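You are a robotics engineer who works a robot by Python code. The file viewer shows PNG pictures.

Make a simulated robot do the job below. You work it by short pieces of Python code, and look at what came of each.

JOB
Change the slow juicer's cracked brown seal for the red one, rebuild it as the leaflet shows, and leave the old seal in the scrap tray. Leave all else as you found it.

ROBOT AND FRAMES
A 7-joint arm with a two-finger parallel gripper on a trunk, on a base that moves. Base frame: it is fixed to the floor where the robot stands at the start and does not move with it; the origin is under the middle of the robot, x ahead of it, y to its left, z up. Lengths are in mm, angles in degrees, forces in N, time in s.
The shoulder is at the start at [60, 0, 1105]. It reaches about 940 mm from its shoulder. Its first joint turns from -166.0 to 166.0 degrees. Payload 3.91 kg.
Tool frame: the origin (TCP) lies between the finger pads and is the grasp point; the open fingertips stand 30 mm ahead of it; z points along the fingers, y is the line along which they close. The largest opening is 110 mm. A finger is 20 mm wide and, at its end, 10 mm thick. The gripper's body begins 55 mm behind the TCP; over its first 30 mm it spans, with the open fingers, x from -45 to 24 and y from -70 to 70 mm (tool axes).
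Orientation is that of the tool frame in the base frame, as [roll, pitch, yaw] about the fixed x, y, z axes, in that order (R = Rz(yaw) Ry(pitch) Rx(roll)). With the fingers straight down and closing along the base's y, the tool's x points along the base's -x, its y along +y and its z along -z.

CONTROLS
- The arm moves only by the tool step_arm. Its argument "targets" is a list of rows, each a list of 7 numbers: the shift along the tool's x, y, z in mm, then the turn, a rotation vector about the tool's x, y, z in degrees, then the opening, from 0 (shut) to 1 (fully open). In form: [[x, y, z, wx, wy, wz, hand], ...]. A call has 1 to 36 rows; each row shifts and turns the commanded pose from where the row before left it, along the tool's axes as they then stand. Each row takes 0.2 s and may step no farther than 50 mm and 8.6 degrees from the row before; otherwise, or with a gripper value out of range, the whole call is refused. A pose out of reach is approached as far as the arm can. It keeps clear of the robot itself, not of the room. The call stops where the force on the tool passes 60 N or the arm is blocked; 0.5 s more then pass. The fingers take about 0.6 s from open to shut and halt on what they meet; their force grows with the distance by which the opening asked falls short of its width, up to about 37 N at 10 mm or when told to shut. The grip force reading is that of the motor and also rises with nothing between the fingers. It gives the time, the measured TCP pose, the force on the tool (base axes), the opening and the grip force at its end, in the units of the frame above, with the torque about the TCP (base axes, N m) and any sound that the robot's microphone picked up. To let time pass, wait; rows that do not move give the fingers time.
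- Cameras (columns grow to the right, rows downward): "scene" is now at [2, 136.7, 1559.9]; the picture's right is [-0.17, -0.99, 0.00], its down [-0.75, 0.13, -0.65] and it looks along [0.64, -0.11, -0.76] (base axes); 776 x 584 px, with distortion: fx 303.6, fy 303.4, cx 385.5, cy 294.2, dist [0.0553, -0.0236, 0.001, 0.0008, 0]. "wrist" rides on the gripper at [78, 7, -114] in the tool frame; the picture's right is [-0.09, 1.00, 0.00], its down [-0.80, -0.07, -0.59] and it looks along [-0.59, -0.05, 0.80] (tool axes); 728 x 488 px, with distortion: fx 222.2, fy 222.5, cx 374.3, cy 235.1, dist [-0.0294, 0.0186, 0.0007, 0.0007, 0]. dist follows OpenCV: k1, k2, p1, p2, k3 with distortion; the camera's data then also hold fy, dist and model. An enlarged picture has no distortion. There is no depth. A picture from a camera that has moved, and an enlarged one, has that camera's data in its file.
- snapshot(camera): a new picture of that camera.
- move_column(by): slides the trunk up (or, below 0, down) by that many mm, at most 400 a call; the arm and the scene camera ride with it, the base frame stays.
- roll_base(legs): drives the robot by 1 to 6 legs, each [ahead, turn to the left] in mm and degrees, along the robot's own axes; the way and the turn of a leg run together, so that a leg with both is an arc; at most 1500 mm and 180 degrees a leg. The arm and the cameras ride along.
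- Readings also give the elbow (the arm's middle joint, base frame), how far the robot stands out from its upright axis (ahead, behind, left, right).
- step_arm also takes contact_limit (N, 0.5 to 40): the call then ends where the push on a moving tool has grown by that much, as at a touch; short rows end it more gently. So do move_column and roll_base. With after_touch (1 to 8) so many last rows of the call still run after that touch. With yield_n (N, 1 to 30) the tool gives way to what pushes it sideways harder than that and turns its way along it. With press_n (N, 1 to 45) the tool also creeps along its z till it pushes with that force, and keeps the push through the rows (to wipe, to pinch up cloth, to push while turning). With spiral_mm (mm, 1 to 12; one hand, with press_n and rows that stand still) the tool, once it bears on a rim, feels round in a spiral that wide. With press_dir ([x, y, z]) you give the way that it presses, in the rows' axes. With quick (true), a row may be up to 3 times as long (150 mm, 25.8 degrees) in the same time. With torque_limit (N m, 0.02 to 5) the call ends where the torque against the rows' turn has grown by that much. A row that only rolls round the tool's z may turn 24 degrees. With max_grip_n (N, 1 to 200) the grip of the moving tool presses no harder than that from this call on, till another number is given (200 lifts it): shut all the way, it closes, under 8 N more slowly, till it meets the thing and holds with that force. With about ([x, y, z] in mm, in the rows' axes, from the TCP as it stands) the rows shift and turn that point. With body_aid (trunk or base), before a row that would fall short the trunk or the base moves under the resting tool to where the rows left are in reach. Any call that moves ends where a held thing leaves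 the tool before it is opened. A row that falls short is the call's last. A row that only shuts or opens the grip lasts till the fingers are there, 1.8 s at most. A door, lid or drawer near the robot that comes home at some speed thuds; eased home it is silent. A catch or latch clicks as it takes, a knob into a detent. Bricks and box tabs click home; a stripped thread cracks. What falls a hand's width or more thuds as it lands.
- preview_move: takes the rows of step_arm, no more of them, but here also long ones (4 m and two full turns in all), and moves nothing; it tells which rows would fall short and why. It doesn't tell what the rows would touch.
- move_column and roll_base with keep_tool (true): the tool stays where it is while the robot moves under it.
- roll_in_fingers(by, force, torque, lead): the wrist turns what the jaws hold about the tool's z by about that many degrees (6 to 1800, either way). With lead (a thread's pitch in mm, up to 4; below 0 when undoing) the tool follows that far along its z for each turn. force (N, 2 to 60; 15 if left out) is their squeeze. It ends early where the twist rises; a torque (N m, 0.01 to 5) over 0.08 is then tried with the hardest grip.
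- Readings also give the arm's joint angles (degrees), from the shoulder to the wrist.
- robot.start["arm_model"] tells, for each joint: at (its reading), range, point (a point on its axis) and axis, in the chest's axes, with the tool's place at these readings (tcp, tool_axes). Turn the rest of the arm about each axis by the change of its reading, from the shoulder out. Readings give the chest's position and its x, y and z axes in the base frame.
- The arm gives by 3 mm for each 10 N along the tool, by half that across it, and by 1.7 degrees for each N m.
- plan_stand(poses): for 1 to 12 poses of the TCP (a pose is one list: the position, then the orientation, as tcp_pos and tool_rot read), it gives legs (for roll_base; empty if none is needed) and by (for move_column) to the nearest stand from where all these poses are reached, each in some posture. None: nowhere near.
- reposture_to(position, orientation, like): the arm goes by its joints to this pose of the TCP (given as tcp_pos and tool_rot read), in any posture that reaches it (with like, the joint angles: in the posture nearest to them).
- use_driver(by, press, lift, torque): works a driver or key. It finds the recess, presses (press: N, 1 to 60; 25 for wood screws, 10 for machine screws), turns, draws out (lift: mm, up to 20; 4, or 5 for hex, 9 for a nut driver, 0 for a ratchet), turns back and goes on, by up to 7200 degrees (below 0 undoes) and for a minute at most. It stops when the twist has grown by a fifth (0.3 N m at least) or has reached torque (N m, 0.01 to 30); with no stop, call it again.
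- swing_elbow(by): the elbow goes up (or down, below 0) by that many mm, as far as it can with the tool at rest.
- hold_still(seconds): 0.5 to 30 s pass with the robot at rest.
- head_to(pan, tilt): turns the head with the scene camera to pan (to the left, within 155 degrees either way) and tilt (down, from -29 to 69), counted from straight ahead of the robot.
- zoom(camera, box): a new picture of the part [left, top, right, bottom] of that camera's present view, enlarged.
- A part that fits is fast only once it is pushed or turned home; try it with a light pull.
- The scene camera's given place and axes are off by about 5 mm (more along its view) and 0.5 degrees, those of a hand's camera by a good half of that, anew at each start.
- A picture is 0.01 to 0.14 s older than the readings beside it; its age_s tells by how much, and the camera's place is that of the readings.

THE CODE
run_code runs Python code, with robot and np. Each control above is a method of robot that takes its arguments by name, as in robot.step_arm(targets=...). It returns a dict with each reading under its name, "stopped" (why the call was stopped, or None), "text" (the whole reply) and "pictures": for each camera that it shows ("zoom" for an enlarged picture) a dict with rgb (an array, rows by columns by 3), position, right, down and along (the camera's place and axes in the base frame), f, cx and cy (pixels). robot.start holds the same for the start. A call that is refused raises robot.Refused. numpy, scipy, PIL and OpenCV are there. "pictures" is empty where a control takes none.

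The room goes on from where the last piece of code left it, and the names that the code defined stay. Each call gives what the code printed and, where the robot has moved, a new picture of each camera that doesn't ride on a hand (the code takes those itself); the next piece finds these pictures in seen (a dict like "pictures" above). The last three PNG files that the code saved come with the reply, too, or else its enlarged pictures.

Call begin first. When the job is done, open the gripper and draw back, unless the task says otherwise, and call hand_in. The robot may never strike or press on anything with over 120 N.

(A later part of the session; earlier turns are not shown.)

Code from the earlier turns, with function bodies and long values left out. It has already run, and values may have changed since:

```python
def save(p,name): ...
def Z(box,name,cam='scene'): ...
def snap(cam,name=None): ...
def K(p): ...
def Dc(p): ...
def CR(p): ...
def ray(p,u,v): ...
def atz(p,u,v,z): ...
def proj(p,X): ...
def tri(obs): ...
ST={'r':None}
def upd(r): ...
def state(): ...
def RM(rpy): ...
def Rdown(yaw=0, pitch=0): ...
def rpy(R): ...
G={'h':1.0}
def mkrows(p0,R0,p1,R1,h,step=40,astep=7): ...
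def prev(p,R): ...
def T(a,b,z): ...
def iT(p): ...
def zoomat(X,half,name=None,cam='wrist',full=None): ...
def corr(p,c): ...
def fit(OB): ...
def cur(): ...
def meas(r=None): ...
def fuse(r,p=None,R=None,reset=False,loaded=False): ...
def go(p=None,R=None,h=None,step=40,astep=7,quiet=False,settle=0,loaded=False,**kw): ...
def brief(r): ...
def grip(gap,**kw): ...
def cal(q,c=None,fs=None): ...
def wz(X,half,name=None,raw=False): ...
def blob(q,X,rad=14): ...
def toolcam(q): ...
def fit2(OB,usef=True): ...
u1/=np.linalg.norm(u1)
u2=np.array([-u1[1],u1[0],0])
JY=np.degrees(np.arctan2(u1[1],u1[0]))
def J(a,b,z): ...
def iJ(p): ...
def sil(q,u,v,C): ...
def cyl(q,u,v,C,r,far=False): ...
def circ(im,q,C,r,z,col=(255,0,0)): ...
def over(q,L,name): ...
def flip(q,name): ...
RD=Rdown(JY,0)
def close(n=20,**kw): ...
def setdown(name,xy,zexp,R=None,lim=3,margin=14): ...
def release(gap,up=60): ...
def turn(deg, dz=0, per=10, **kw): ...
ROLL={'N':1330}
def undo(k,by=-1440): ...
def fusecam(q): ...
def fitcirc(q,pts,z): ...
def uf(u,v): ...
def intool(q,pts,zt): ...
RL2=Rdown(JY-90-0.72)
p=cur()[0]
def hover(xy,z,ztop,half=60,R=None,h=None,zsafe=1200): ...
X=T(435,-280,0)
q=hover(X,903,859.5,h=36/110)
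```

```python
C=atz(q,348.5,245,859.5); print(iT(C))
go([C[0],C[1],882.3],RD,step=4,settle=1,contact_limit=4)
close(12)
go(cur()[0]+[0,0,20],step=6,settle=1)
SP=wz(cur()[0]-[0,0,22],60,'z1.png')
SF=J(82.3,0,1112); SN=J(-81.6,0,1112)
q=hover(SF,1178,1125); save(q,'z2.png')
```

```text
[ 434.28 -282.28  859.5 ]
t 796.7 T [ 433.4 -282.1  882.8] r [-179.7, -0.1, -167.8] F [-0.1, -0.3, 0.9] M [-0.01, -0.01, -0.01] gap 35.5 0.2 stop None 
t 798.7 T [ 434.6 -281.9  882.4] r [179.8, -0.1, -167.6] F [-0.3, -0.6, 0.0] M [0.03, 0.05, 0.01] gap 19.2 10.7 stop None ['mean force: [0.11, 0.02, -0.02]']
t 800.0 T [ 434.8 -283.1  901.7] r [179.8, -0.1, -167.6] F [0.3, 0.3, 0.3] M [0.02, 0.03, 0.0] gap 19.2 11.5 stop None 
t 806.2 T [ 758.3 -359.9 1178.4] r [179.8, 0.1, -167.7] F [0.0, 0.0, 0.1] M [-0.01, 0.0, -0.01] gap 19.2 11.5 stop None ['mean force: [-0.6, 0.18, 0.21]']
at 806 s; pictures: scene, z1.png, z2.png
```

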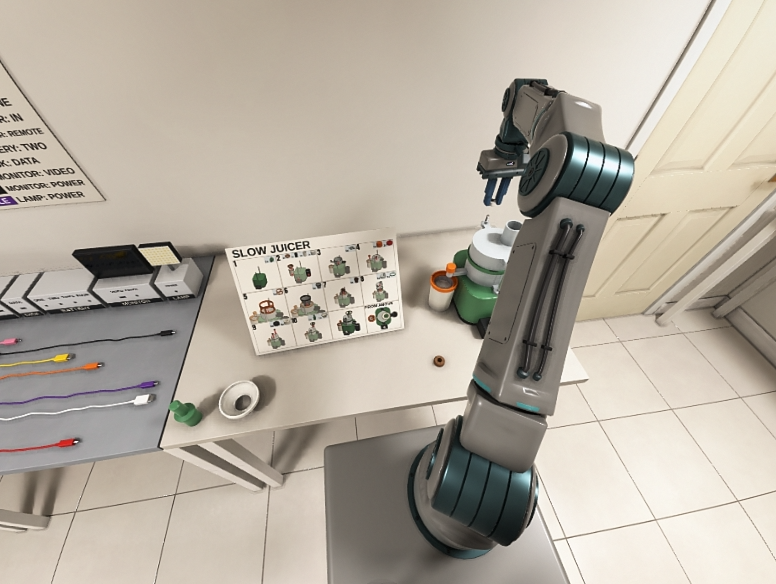

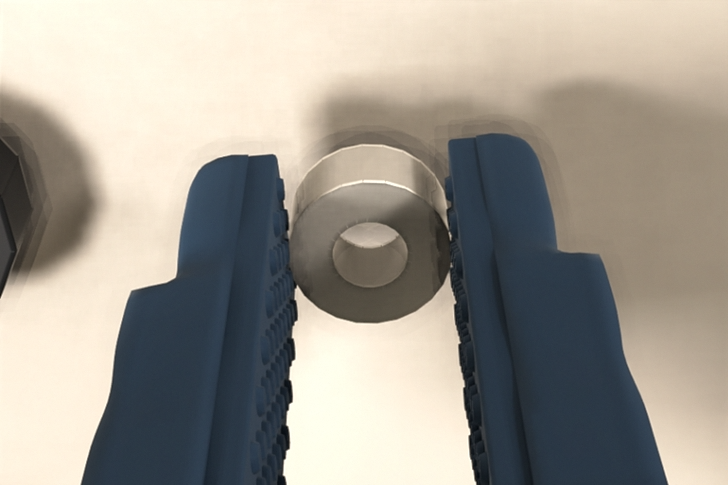

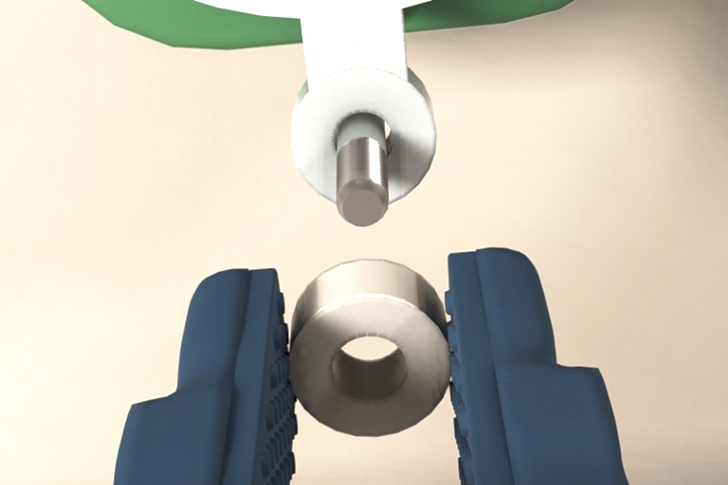

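```python
hole=intool(q,[(333,367),(407,366),(370,334),(370,401)],22.8); print(hole)
def aim(q,uv,ztop,off):
    X=atz(q,*uv,ztop); t=X-q['tool'][1]@np.array([off[0],off[1],0]); print('target',iJ(X),'move',iJ(t)[:2]-iJ(q['tool'][0])[:2]); return t
t=aim(q,(362,208),1112,hole[0])
go([t[0],t[1],1169],RD,step=2,settle=2)
q=wz([t[0],t[1],1125],60,'z1.png')
```

```text
(array([-1.65,  0.18]), np.float64(4.663341880988112))
target [  82.01   -0.47 1112.  ] move [-1.95 -0.48]
t 807.7 T [ 756.5 -358.3 1169.1] r [-179.5, 0.0, -167.7] F [-1.0, -0.2, -0.1] M [0.01, 0.0, 0.01] gap 19.2 11.4 stop None ['mean force: [-0.31, 0.07, -0.61]']
at 808 s; pictures: scene, z1.png
```

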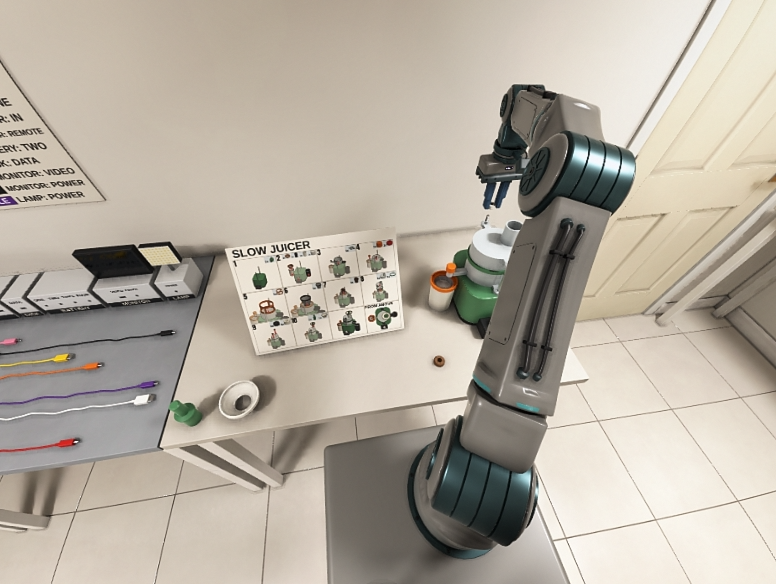

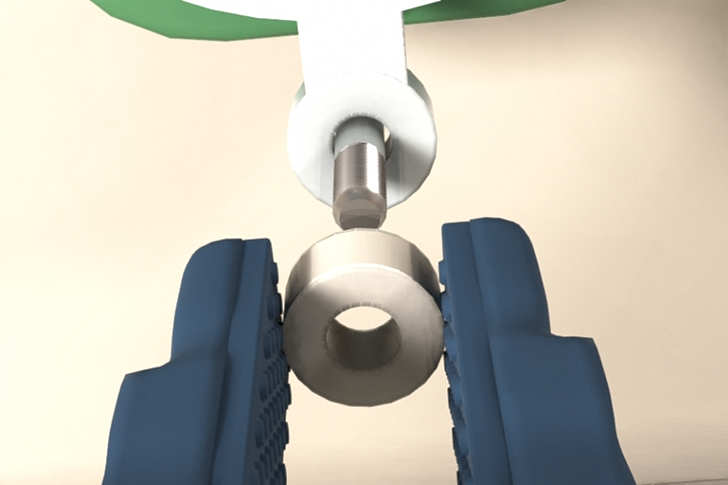

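```python
t=aim(q,(360,217),1112,hole[0])
go([t[0],t[1],1149],RD,step=4,settle=1,contact_limit=3)
r=go([t[0],t[1],1135],RD,step=1.5,settle=2,contact_limit=3.5)
q=wz(cur()[0]-[0,0,22],60,'z1.png')
```

```text
target [  82.23   -1.45 1112.  ] move [ 0.18 -1.17]
t 809.5 T [ 755.9 -359.5 1149.4] r [-179.5, 0.0, -167.7] F [0.2, 1.1, 0.7] M [-0.02, -0.02, 0.01] gap 19.2 10.7 stop None 
t 812.1 T [ 757.1 -360.5 1136.3] r [-179.7, 0.1, -167.4] F [0.4, -0.3, -0.7] M [-0.03, 0.0, -0.02] gap 19.2 11.1 stop None ['mean force: [0.17, 0.27, -0.06]']
at 812 s; pictures: scene, z1.png
```

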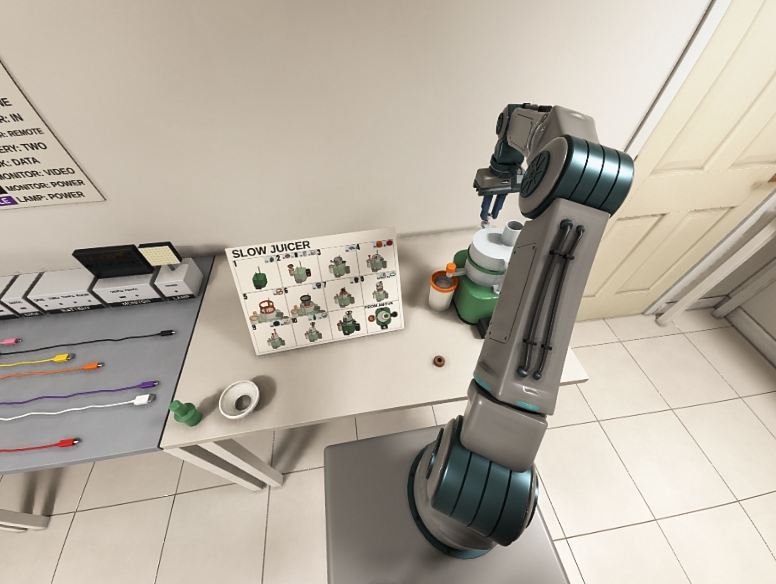

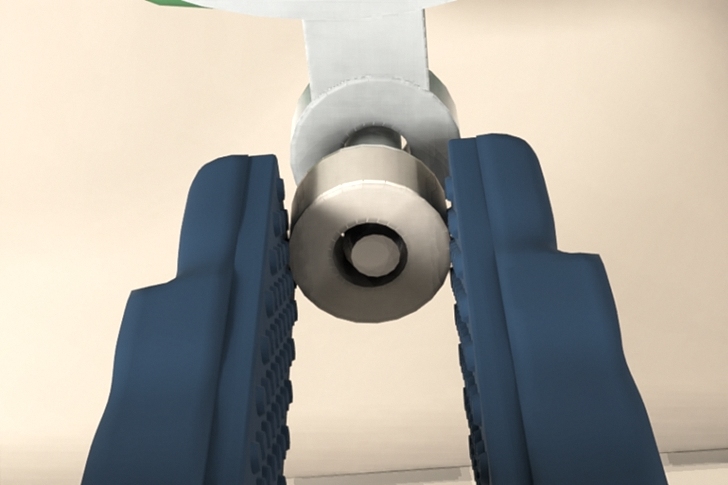

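```python
p=cur()[0]+0.4*u2
r=go([p[0],p[1],1116],RD,step=1.5,settle=2,contact_limit=3.5,loaded=True)
release(34,30)
q=wz([SF[0],SF[1],1100],60,'z1.png')
X=T(435,-415,0)
q=hover(X,903,859.5,h=36/110)
over(q,[(X,10,859.5),(X,4.7,859.5)],'z2.png')
```

```text
t 814.4 T [ 757.1 -360.5 1127.7] r [-179.7, 0.1, -167.4] F [-0.4, -0.5, 0.4] M [0.01, 0.01, 0.01] gap 19.2 10.9 stop stopped in row 9: the force on the tool changed by as much as was asked; the commanded pose now lies on the row's line, as far along as the tool got ["stopped in row 9: the force on the tool changed by as much as was asked; the commanded pose now lies on the row's line, as far along as the tool got"]
t 815.4 T [ 757.2 -360.4 1127.6] r [179.7, 0.1, -167.4] F [0.8, 0.2, 0.1] M [0.04, 0.0, 0.0] gap 34.2 0.0 stop None ['mean force: [0.08, 0.02, 0.15]']
t 816.3 T [ 757.1 -360.4 1156.6] r [179.7, 0.1, -167.4] F [0.1, -0.3, 0.0] M [0.01, 0.0, 0.0] gap 34.2 0.0 stop None 
t 823.5 T [ 434.5 -416.   902.5] r [-179.8, -0.2, -167.4] F [0.3, 0.1, -0.2] M [0.01, 0.0, 0.0] gap 36.3 0.1 stop None ['mean force: [0.08, 0.14, 0.1]']
at 824 s; pictures: scene, z1.png, z2.png
```

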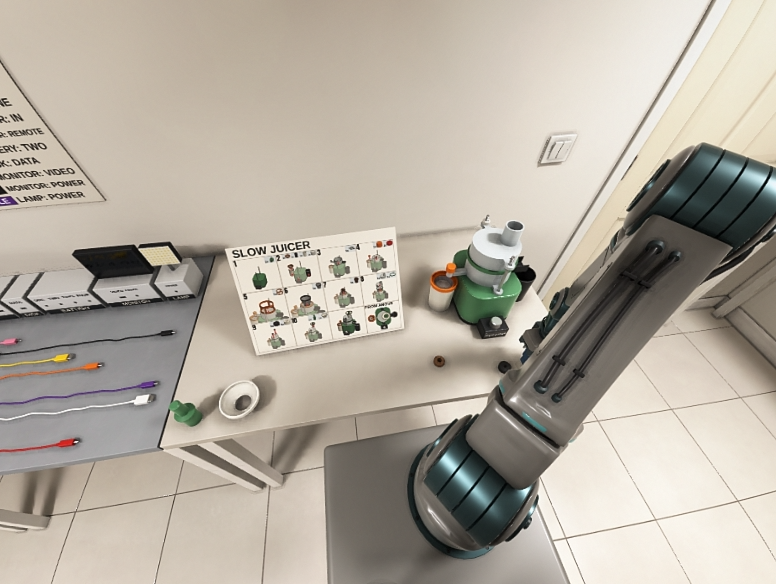

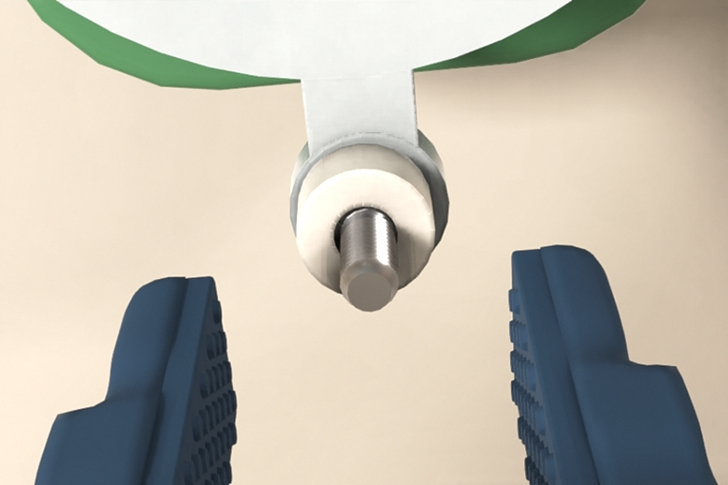

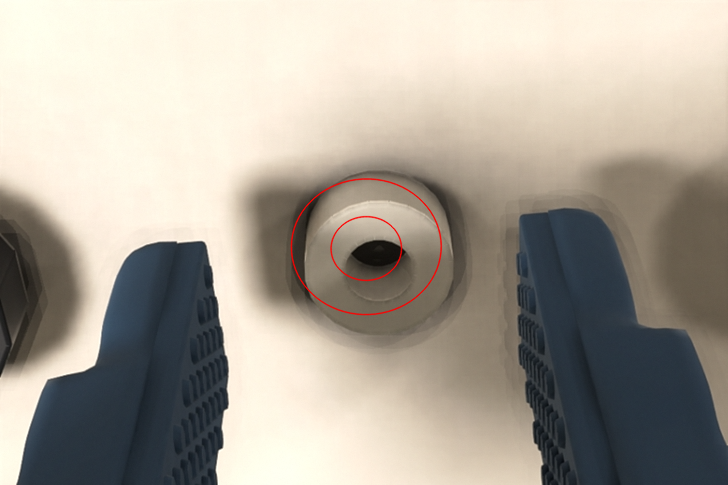

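```python
C=atz(q,379,271,859.5); print(iT(C))
go([C[0],C[1],882.3],RD,step=4,settle=1,contact_limit=4)
close(12)
go(cur()[0]+[0,0,20],step=6,settle=1)
SP=wz(cur()[0]-[0,0,22],60,'z1.png')
q=hover(SN,1172,1125); save(q,'z2.png')
```

```text
[ 438.51 -413.54  859.5 ]
t 825.1 T [ 438.9 -415.5  883.8] r [-179.9, -0.2, -167.8] F [0.6, -0.3, 0.4] M [0.02, 0.01, 0.02] gap 36.3 0.0 stop None 
t 827.1 T [ 438.7 -415.7  883.5] r [-179.8, 0.1, -167.7] F [-0.2, 0.8, 0.0] M [0.0, -0.05, 0.03] gap 19.2 10.4 stop None ['mean force: [-0.04, -0.07, 0.05]']
t 828.3 T [ 437.3 -414.   902.3] r [-179.8, 0.1, -167.7] F [0.6, -0.9, -0.2] M [0.02, -0.03, -0.01] gap 19.2 10.7 stop None 
t 833.9 T [ 593.7 -357.3 1172.8] r [-179.8, 0.1, -167.8] F [-0.9, -0.4, 0.2] M [0.01, -0.02, 0.04] gap 19.2 10.6 stop None ['mean force: [-0.25, -0.08, -0.09]']
at 834 s; pictures: scene, z1.png, z2.png
```

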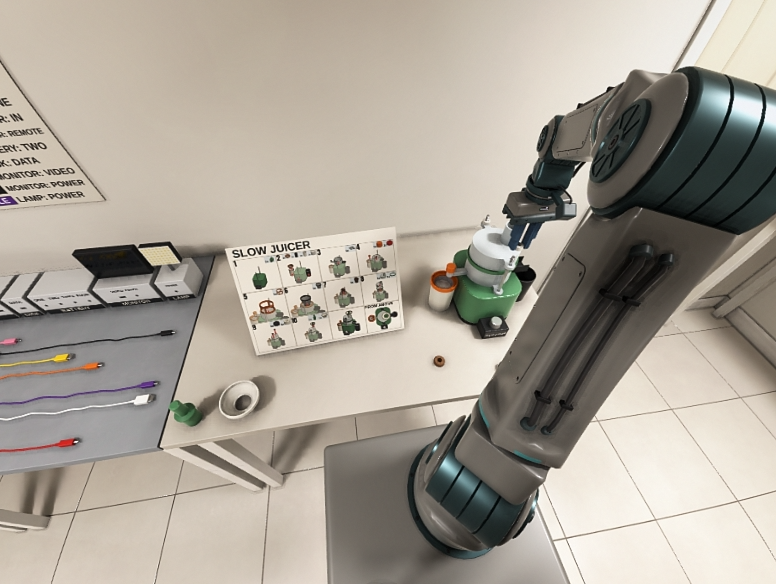

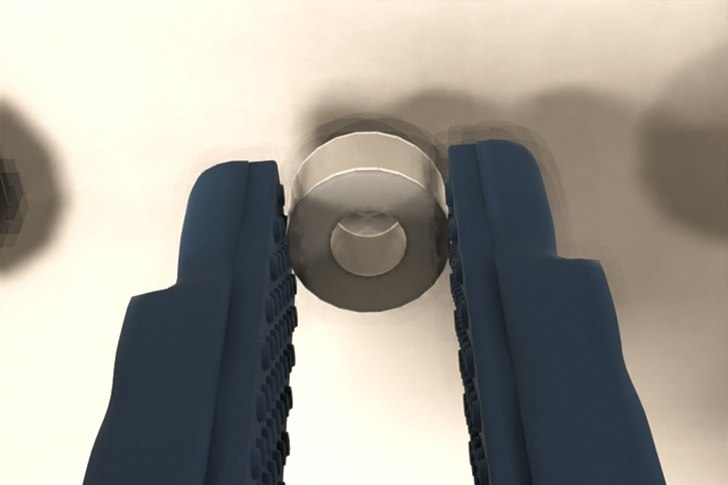

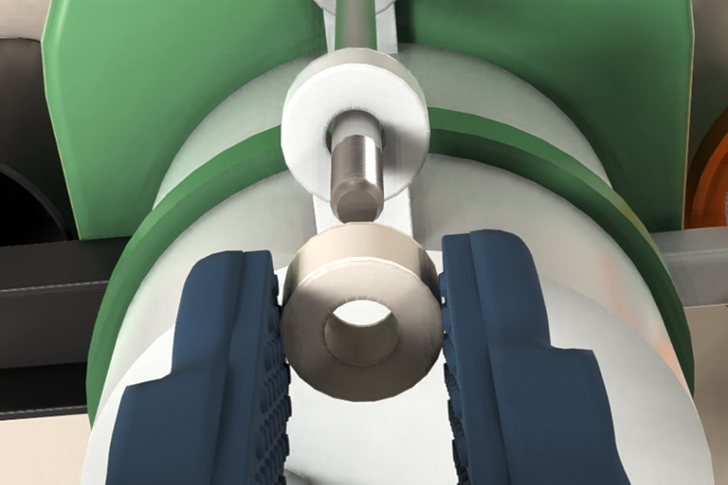

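```python
hole=intool(q,[(324,331),(399,331),(362,298),(362,366)],23.3); print(hole)
t=aim(q,(357.5,208),1112,hole[0])
go([t[0],t[1],1149],RD,step=4,settle=1,contact_limit=3)
r=go([t[0],t[1],1135],RD,step=1.5,settle=2,contact_limit=3.5)
q=wz(cur()[0]-[0,0,22],60,'z1.png')
```

```text
(array([ 0.22, -0.44]), np.float64(4.690356262501746))
target [ -81.43   -1.   1112.  ] move [ 0.48 -0.45]
t 835.6 T [ 594.6 -357.5 1148.6] r [-179.9, 0.1, -167.3] F [0.4, 0.1, 1.0] M [0.0, -0.01, 0.0] gap 19.2 10.6 stop None 
t 838.1 T [ 593.4 -359.  1134.9] r [-179.9, 0.1, -167.3] F [0.4, 0.3, 0.4] M [0.01, 0.03, 0.04] gap 19.2 10.8 stop None ['mean force: [-0.37, 0.29, 0.03]']
at 838 s; pictures: scene, z1.png
```

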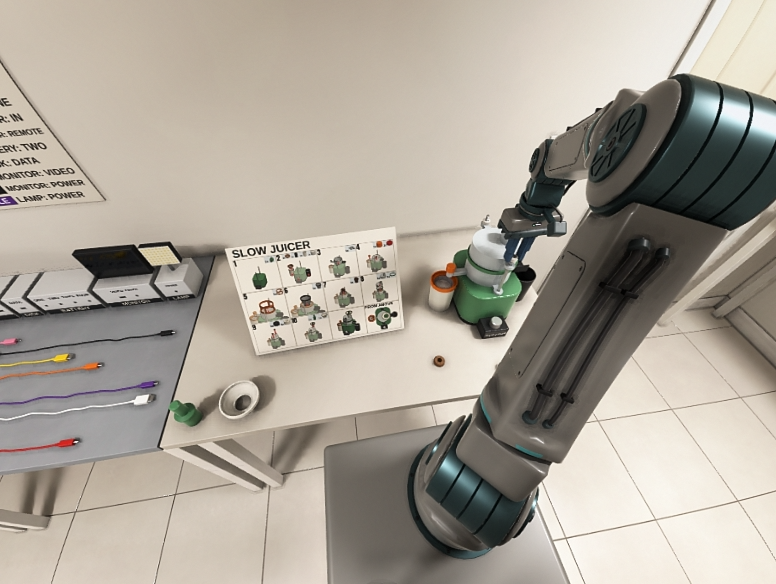

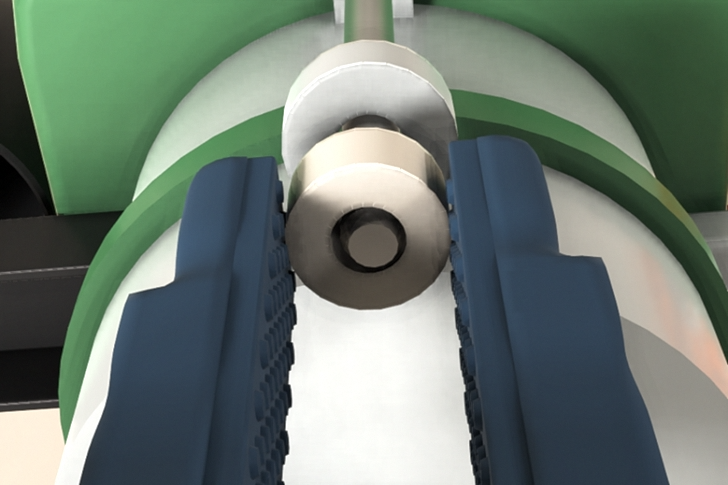

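```python
p=cur()[0]+0.3*u2+0.3*u1
r=go([p[0],p[1],1116],RD,step=1.5,settle=2,contact_limit=3.5,loaded=True)
release(34,25)
q=wz([SN[0],SN[1],1100],60,'z1.png')
X=T(435,-345,0)
q=hover(X,903,865.5,h=46/110)
over(q,[(X,16,865.7),(X,4.3,865.7)],'z2.png')
```

```text
t 840.2 T [ 594.4 -357.9 1127.1] r [-179.9, 0.1, -167.3] F [-0.2, 0.7, 0.4] M [-0.02, -0.01, 0.02] gap 19.2 10.2 stop stopped in row 8: the force on the tool changed by as much as was asked; the commanded pose now lies on the row's line, as far along as the tool got ["stopped in row 8: the force on the tool changed by as much as was asked; the commanded pose now lies on the row's line, as far along as the tool got"]
t 841.1 T [ 594.5 -357.9 1126.9] r [-179.9, 0.1, -167.3] F [0.1, -0.4, -0.4] M [-0.01, -0.01, -0.04] gap 34.5 0.1 stop None ['mean force: [-0.06, -0.21, 0.28]']
t 842.0 T [ 594.7 -359.2 1151.9] r [-179.9, 0.1, -167.9] F [0.0, -0.7, 0.0] M [0.02, 0.01, -0.01] gap 34.5 0.1 stop None 
t 848.4 T [ 435.3 -345.7  903.7] r [179.9, -0.3, -167.8] F [0.0, 0.0, 0.9] M [-0.02, -0.03, 0.01] gap 46.6 0.1 stop None ['mean force: [-0.08, -0.21, 0.06]']
at 848 s; pictures: scene, z1.png, z2.png
```

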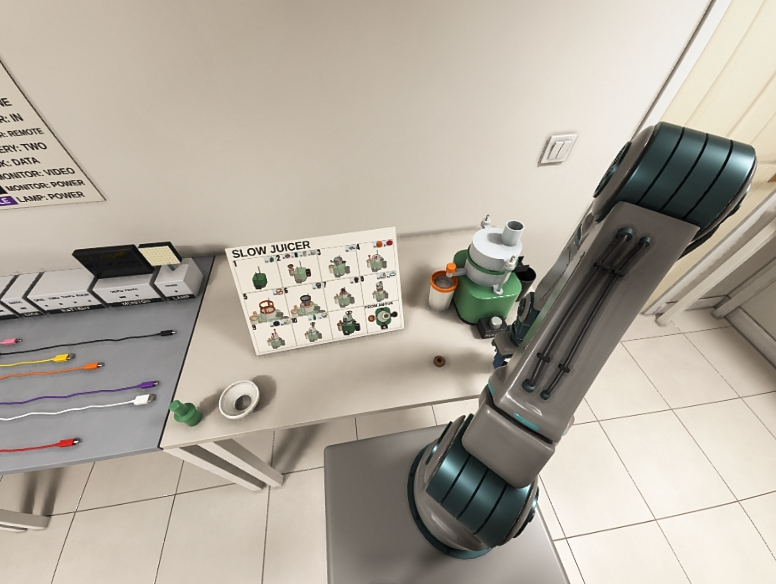

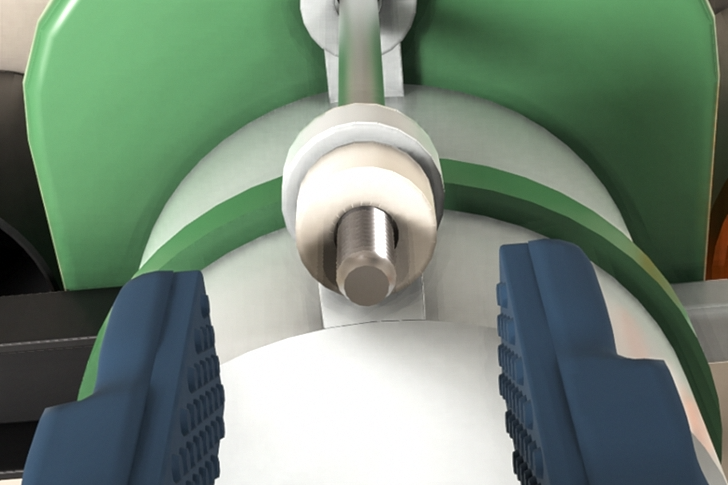

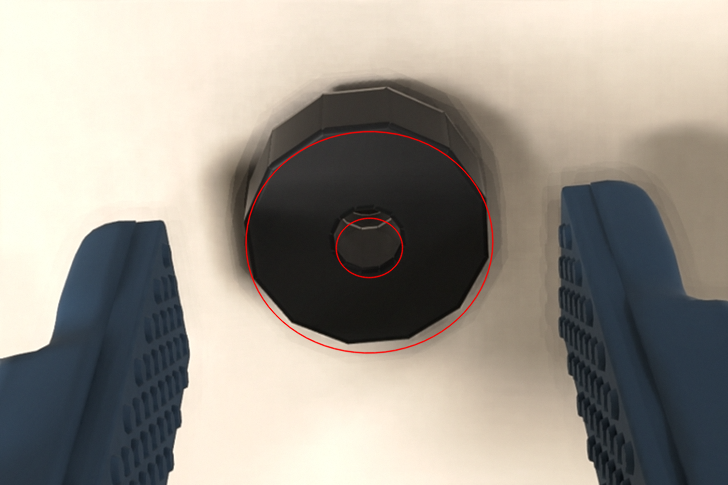

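```python
C=atz(q,367,239,865.7); print(iT(C))
go([C[0],C[1],890],RD,step=3,settle=2)
q=wz(cur()[0]-[0,0,22],60)
over(q,[(cur()[0],16,865.7),(cur()[0],4.3,865.7)],'z1.png')
go([C[0],C[1],882],RD,step=3,settle=1,contact_limit=4)
close(20)
go(cur()[0]+[0,0,20],step=6,settle=1)
NP=wz(cur()[0]-[0,0,18],60,'z2.png')
```

```text
[ 433.71 -345.11  865.7 ]
t 850.1 T [ 431.5 -345.4  890.7] r [-179.9, 0.3, -167.8] F [0.4, -0.2, 0.9] M [0.01, -0.01, -0.02] gap 46.6 0.1 stop None ['mean force: [-0.17, 0.17, 0.14]']
t 851.1 T [ 433.8 -345.1  881.8] r [180.0, 0.1, -167.3] F [0.0, 0.1, 0.9] M [0.0, -0.02, -0.04] gap 46.6 0.0 stop None 
t 852.7 T [ 434.  -345.3  882.6] r [180.0, 0.1, -167.3] F [0.4, -0.1, 0.7] M [0.01, -0.02, -0.02] gap 30.3 18.7 stop None ['mean force: [-0.15, -0.11, 0.03]']
t 853.9 T [ 434.4 -344.3  902.1] r [180.0, 0.1, -167.3] F [-0.7, 0.0, 0.1] M [0.04, 0.0, 0.01] gap 30.3 18.0 stop None
at 854 s; pictures: scene, z1.png, z2.png
```

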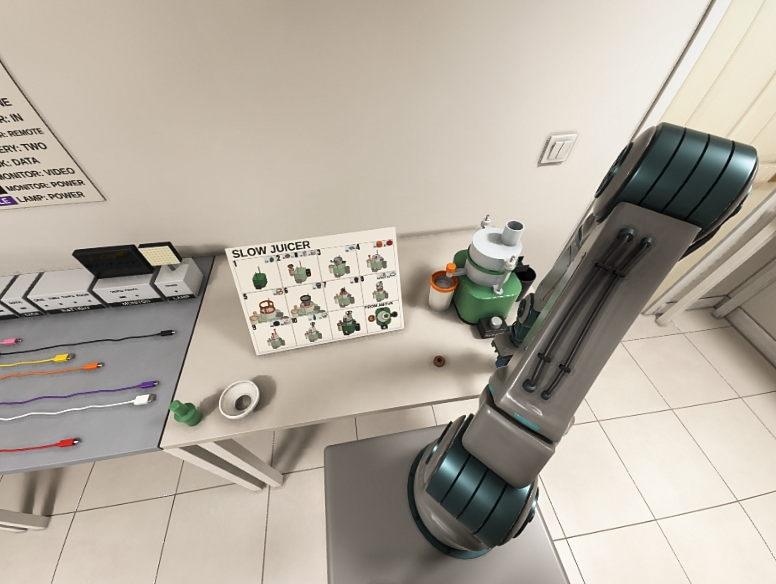

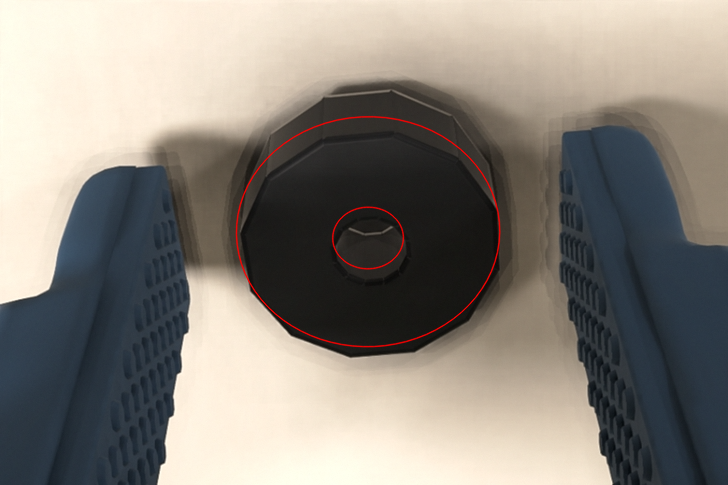

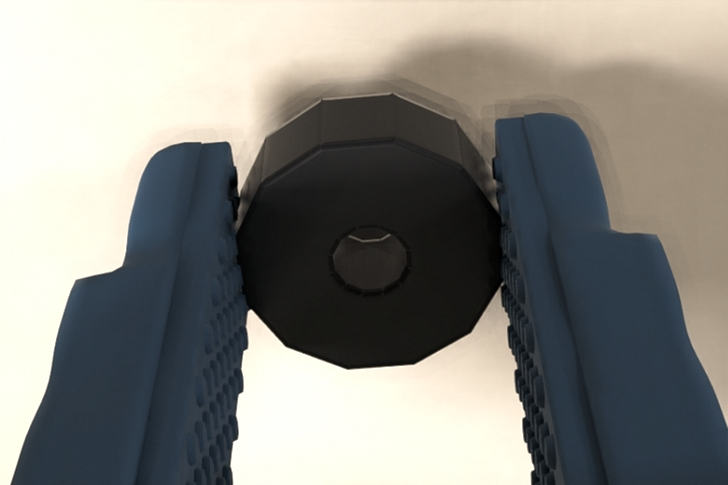

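```python
hole=intool(NP,[(332,261),(410,260),(371,226),(371,296)],16.5); print(hole)
RN=Rdown(JY+120)
go([cur()[0][0],cur()[0][1],1210],quiet=True)
go([SF[0],SF[1],1210],Rdown(JY+60),quiet=True)
q=hover(SF,1188,1125,R=RN,zsafe=1210); save(q,'z2.png'); print(ST['r']['joint angles'])
```

```text
(array([-1.02,  0.59]), np.float64(4.690870652749979))
t 862.2 T [ 757.4 -358.9 1187.4] r [180.0, 0.2, -47.4] F [-0.7, -0.4, -0.1] M [0.0, -0.02, 0.02] gap 30.3 18.2 stop None ['mean force: [-0.04, 0.04, -0.19]']
[42.7, 47.7, 40.7, 56.9, -28.8, 84.2, -128.7]
at 862 s; pictures: scene, z2.png
```

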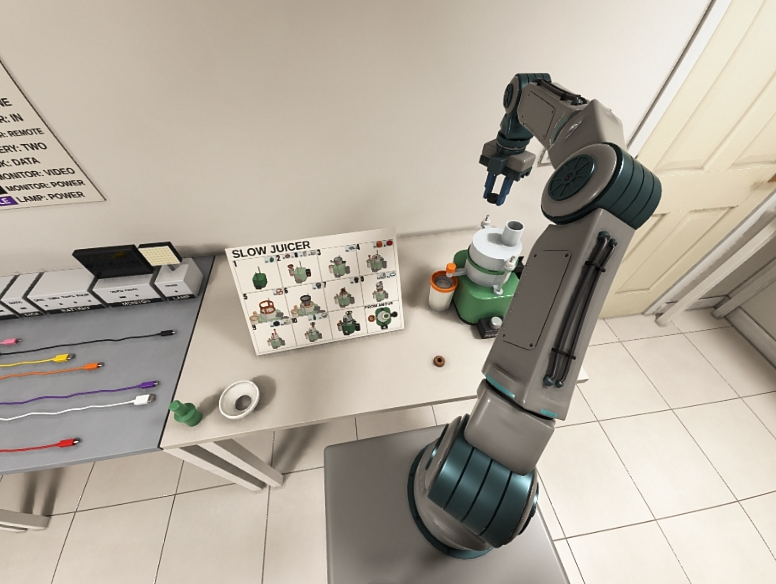

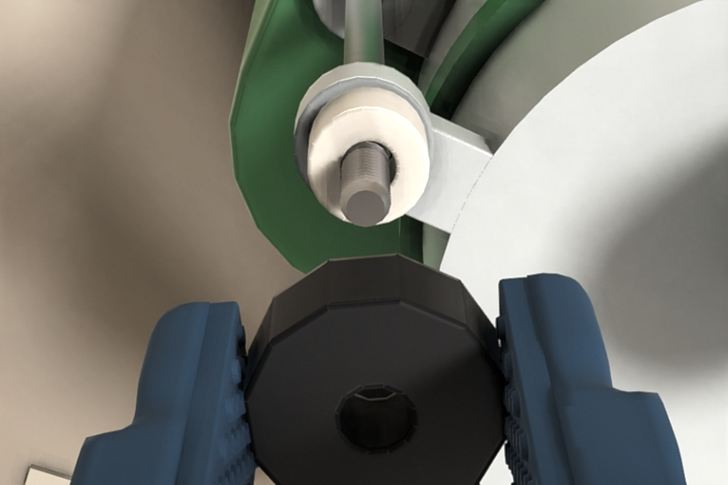

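```python
t=aim(q,(365,208),1112,hole[0])
go([t[0],t[1],1182],RN,step=2,settle=2)
q=wz([t[0],t[1],1125],60,'z1.png')
```

```text
target [  82.76   -0.34 1112.  ] move [ 1.61 -0.9 ]
t 863.5 T [ 759.1 -361.  1181.3] r [179.9, -0.3, -47.4] F [-0.8, -0.3, -0.3] M [0.02, 0.02, 0.01] gap 30.3 18.4 stop None ['mean force: [-0.07, 0.15, -0.41]']
at 864 s; pictures: scene, z1.png
```

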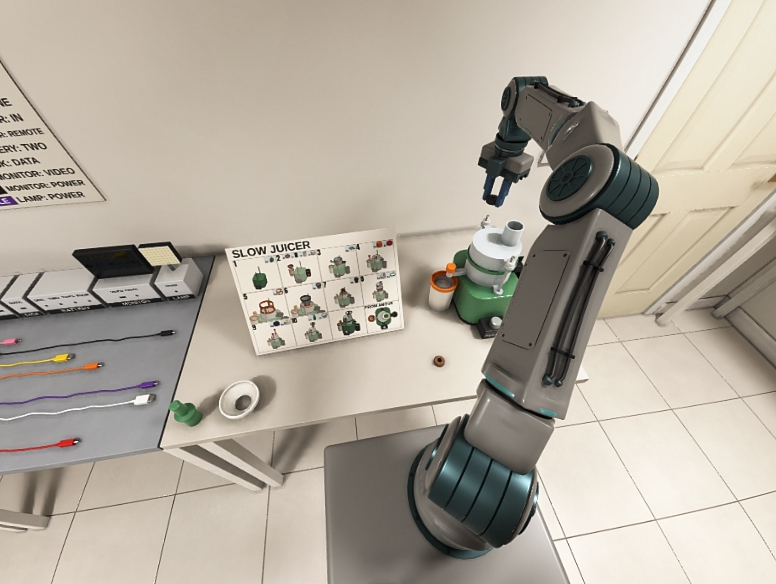

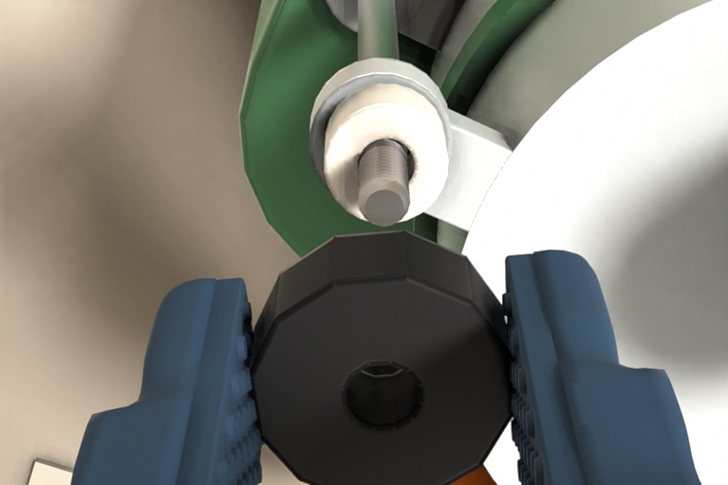

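```python
t=aim(q,(383,207),1112,hole[0]); p=cur()[0]; t=p+0.7*(t-p)
go([t[0],t[1],1149],RN,step=4,settle=1,contact_limit=3)
r=go([t[0],t[1],1131],RN,step=1.5,settle=2,contact_limit=4)
q=wz(cur()[0]-[0,0,18],60,'z1.png')
```

```text
target [  81.84   -2.38 1112.  ] move [-0.83 -1.83]
t 865.7 T [ 758.6 -361.2 1148. ] r [179.8, -0.2, -47.9] F [0.8, -0.4, 0.4] M [0.01, 0.03, 0.02] gap 30.3 18.1 stop None 
t 867.4 T [ 758.6 -359.9 1143.8] r [179.7, -0.1, -47.9] F [-1.0, 0.8, 0.0] M [-0.02, 0.04, 0.02] gap 30.3 18.4 stop stopped in row 6: the force on the tool changed by as much as was asked; the commanded pose now lies on the row's line, as far along as the tool got ["stopped in row 6: the force on the tool changed by as much as was asked; the commanded pose now lies on the row's line, as far along as the tool got"]
at 867 s; pictures: scene, z1.png
```

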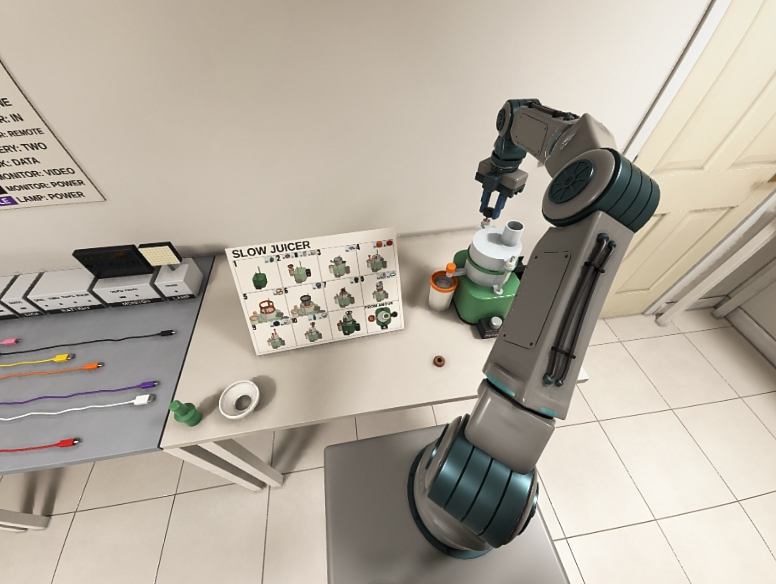

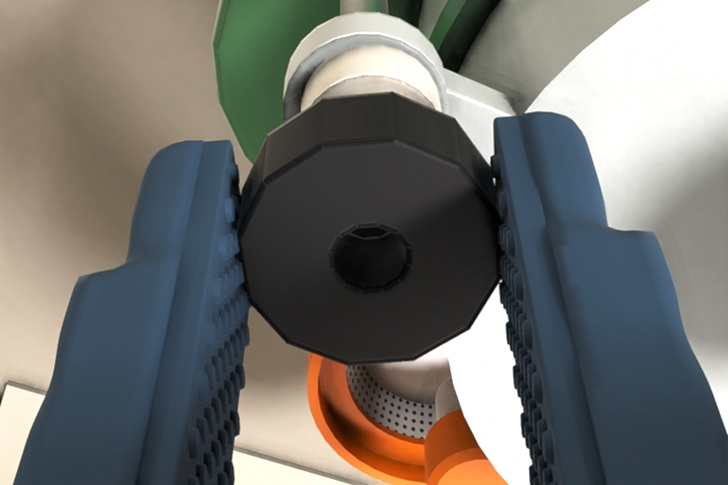

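```python
h2=intool(q,[(332,258),(410,257),(371,223),(371,293)],16.5); print(h2)
p0,R0=q['tool']; NC=p0+R0@np.array([h2[0][0],h2[0][1],0])
over(q,[(NC,12,1079),(NC,12,1087),(NC,10,1097),(NC,4,1060,(0,0,255))],'z1.png')
Ce,re=fitcirc(q,[(288,62),(364,13),(440,55),(315,27),(410,24)],1079); print(R0.T@(Ce-NC),re)
Cs,rs=fitcirc(q,[(318,103),(368,74),(425,100),(340,82),(400,81)],1097); print(R0.T@(Cs-NC),rs)
```

```text
(array([-0.93,  0.27]), np.float64(4.743767883677235))
[-0.79 -0.44 64.8 ] 12.383005392934002
[ 1.4   0.54 46.81] 8.55957668044979
at 867 s; pictures: z1.png
```

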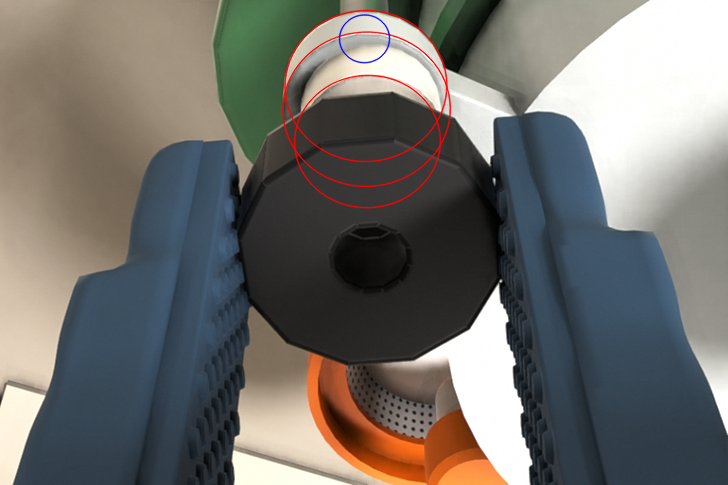

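```python
r=upd(robot.step_arm(targets=[[0,0,0,0,0,0,0]]*6,press_n=6,spiral_mm=2,max_grip_n=35)); brief(r); fuse(r,reset=True)
q=wz(cur()[0]-[0,0,18],60,'z1.png')
```

```text
t 885.1 T [ 758.5 -360.4 1132.7] r [-180.0, -0.1, -50.2] F [3.9, -3.3, 6.5] M [0.0, 0.07, 0.04] gap 30.1 35.2 stop None ['mean force: [0.66, 0.77, 5.07]', 'the tool went since the first touch: [-0.2, 0.0, -0.1]']
at 885 s; pictures: scene, z1.png
```

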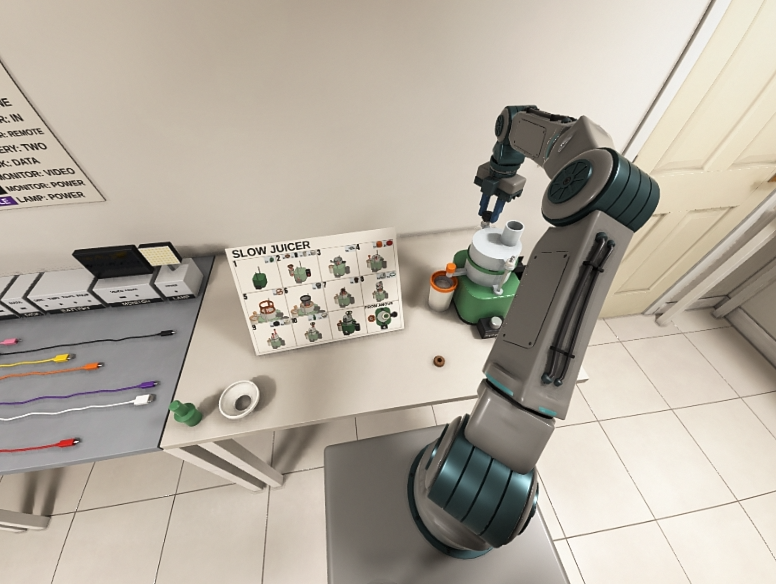

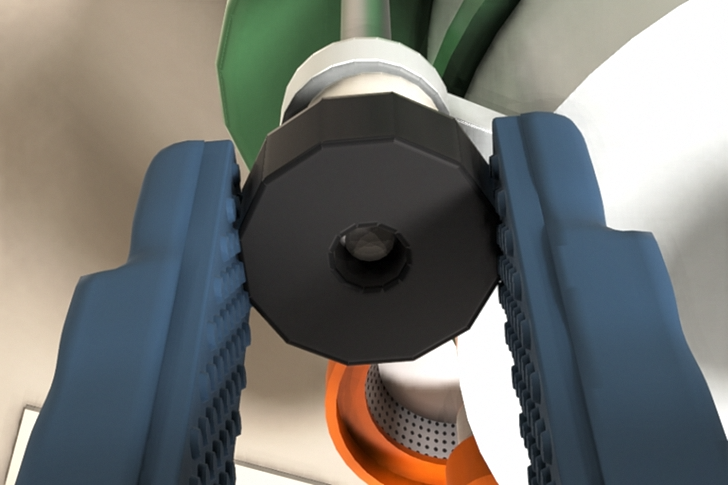

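```python
z0=meas()[0][2]
for i in range(3):
    r=upd(robot.step_arm(targets=[[0,0,0,0,0,7.5,0]]*10,press_n=4,about=[-0.9,0.3,0],torque_limit=0.4)); brief(r); fuse(r,reset=True)
    if r['stopped']: break
print(r['joint angles'])
q=wz(cur()[0]-[0,0,18],60,'z1.png')
```

```text
t 887.5 T [ 757.3 -359.4 1132.6] r [-179.9, -0.2, -123.8] F [4.0, -2.7, 3.9] M [0.06, -0.02, 0.04] gap 30.1 35.5 stop None 
t 889.9 T [ 758.9 -358.8 1132.7] r [-179.8, -0.1, 160.8] F [4.1, -2.7, 3.0] M [0.09, 0.08, 0.01] gap 30.1 35.9 stop None 
t 892.3 T [ 758.6 -359.5 1132.3] r [-179.9, 0.0, 86.1] F [2.6, -2.3, 5.3] M [0.06, 0.12, 0.05] gap 30.1 36.0 stop None 
[18.2, 44.8, -11.1, 63.1, 8.1, 72.9, 78.8]
at 892 s; pictures: scene, z1.png
```

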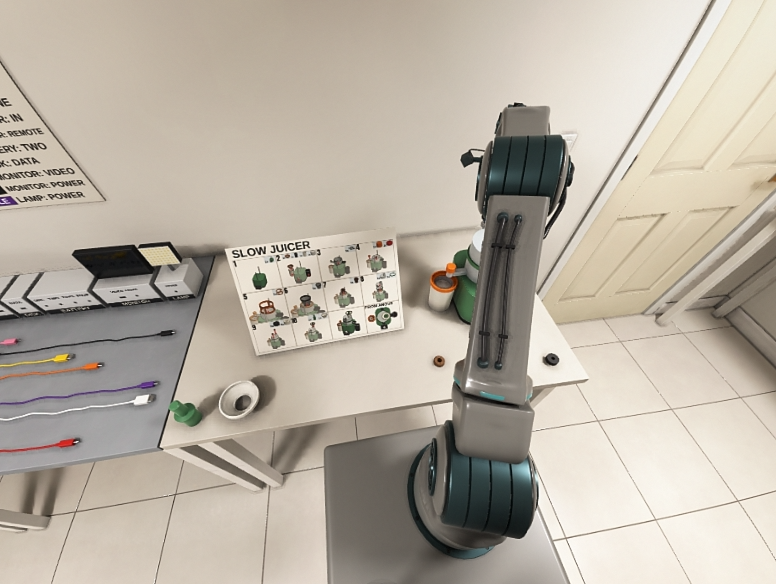

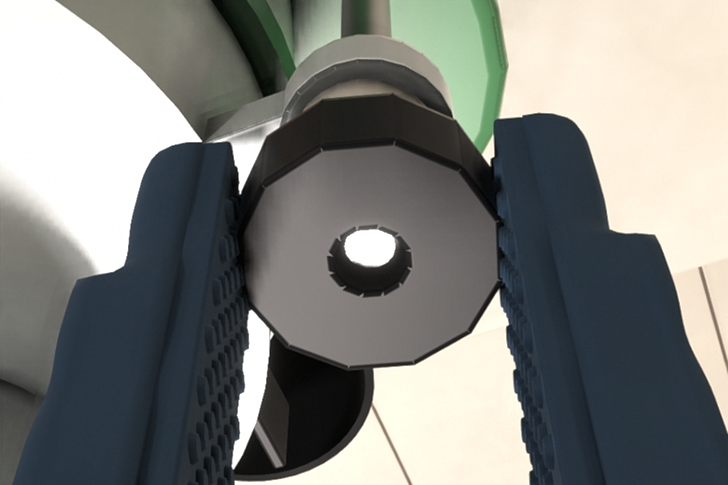

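```python
def nudge(d,**kw):
    p0,R0=cur(); r=upd(robot.step_arm(targets=[list(map(float,R0.T@np.array(d,float)))+[0,0,0,G['h']]]+[[0,0,0,0,0,0,G['h']]]*3,**kw)); fuse(r,p0+np.array(d),R0,loaded=True); brief(r); return r
nudge([0.5,-0.4,1.2])
nudge([0,0,1.5])
nudge([0,0,-1.5])
```

```text
t 893.1 T [ 758.6 -359.5 1132.3] r [-179.9, 0.0, 86.0] F [4.0, -3.2, 1.2] M [-0.04, 0.0, 0.01] gap 30.1 36.3 stop None ['mean force: [3.82, -2.64, 0.93]']
t 894.0 T [ 758.6 -359.5 1132.3] r [-179.9, 0.1, 86.0] F [3.1, -1.9, -2.4] M [0.01, -0.01, 0.03] gap 30.1 35.8 stop None ['mean force: [3.18, -2.93, -2.79]']
t 894.9 T [ 758.7 -359.4 1132.3] r [-179.9, 0.1, 86.0] F [1.3, -3.4, 0.7] M [-0.04, 0.0, 0.01] gap 30.1 36.0 stop None ['mean force: [1.36, -3.03, 0.86]']
at 895 s; pictures: scene
```

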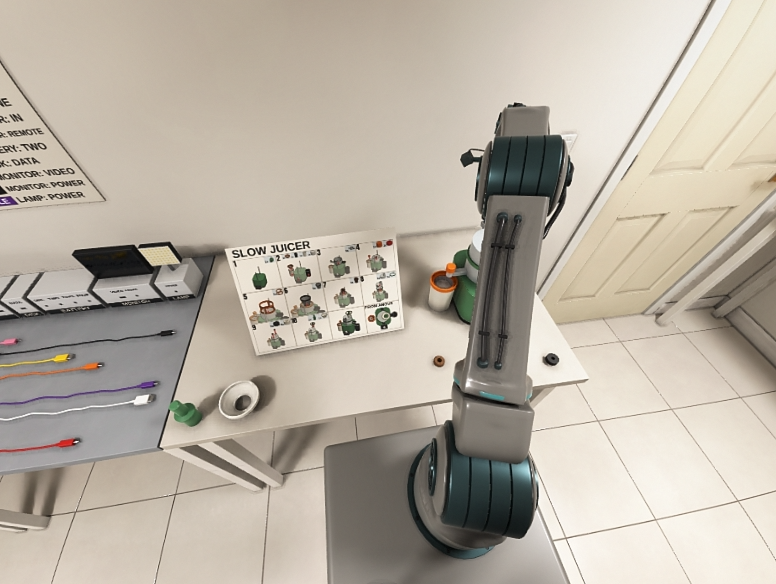

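```python
release(42,0)
fuse(ST['r'],reset=True)
go([cur()[0][0],cur()[0][1],1132],Rdown(JY+15),settle=2)
q=wz(cur()[0]-[0,0,18],60)
over(q,[(cur()[0],16,1117),(cur()[0],3,1112)],'z1.png')
```

```text
t 895.9 T [ 758.8 -355.9 1132.1] r [-179.9, 0.1, 86.0] F [0.2, 0.2, 0.4] M [0.03, 0.02, -0.01] gap 41.9 0.0 stop None ['mean force: [0.54, -0.69, 0.28]']
t 900.0 T [ 758.9 -356.3 1131.9] r [-179.9, 0.0, -152.6] F [0.7, -0.4, -0.5] M [0.0, 0.02, 0.0] gap 41.9 0.1 stop None ['mean force: [0.23, 0.01, -0.2]']
at 900 s; pictures: scene, z1.png
```

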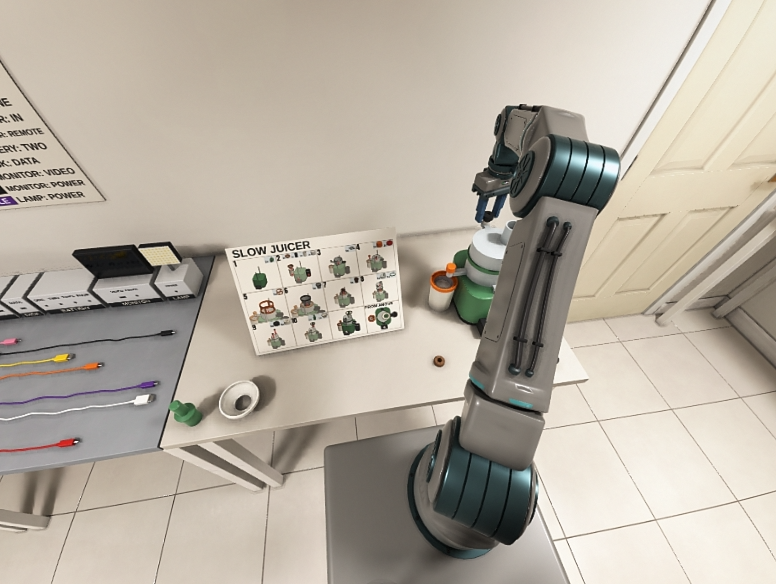

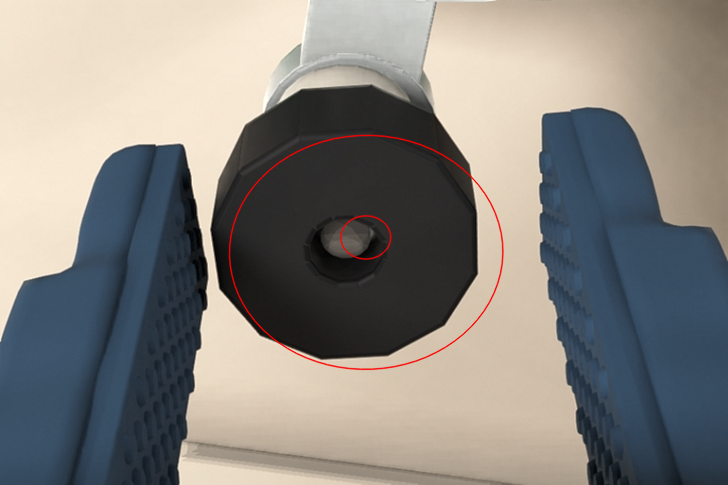

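```python
t=aim(q,(346,249.5),1116.5,(0,0))
go([t[0],t[1],1132],settle=2)
q=wz(cur()[0]-[0,0,18],60)
over(q,[(cur()[0],16,1116.5),(cur()[0],3,1112)],'z1.png')
def doup(k,by=1500,torque=0.4):
    r=upd(robot.roll_in_fingers(by=by,force=15,lead=1.25,torque=torque)); brief(r); fuse(r,reset=True)
    ROLL[k]=ROLL.get(k,0)+r['fingers rolled']; print(ROLL, r['elbow']); 
    G['h']=0 if r['finger_force']>3 else r['finger_gap']/110
    return r
ROLL['F+']=225
```

```text
target [  82.31    0.32 1116.5 ] move [-0.61 -2.42]
t 900.7 T [ 758.3 -358.1 1132.4] r [-179.9, 0.0, -152.7] F [-0.8, -0.1, 0.0] M [0.01, -0.01, 0.0] gap 41.9 0.1 stop None ['mean force: [-0.34, -0.57, 0.08]']
at 901 s; pictures: scene, z1.png
```

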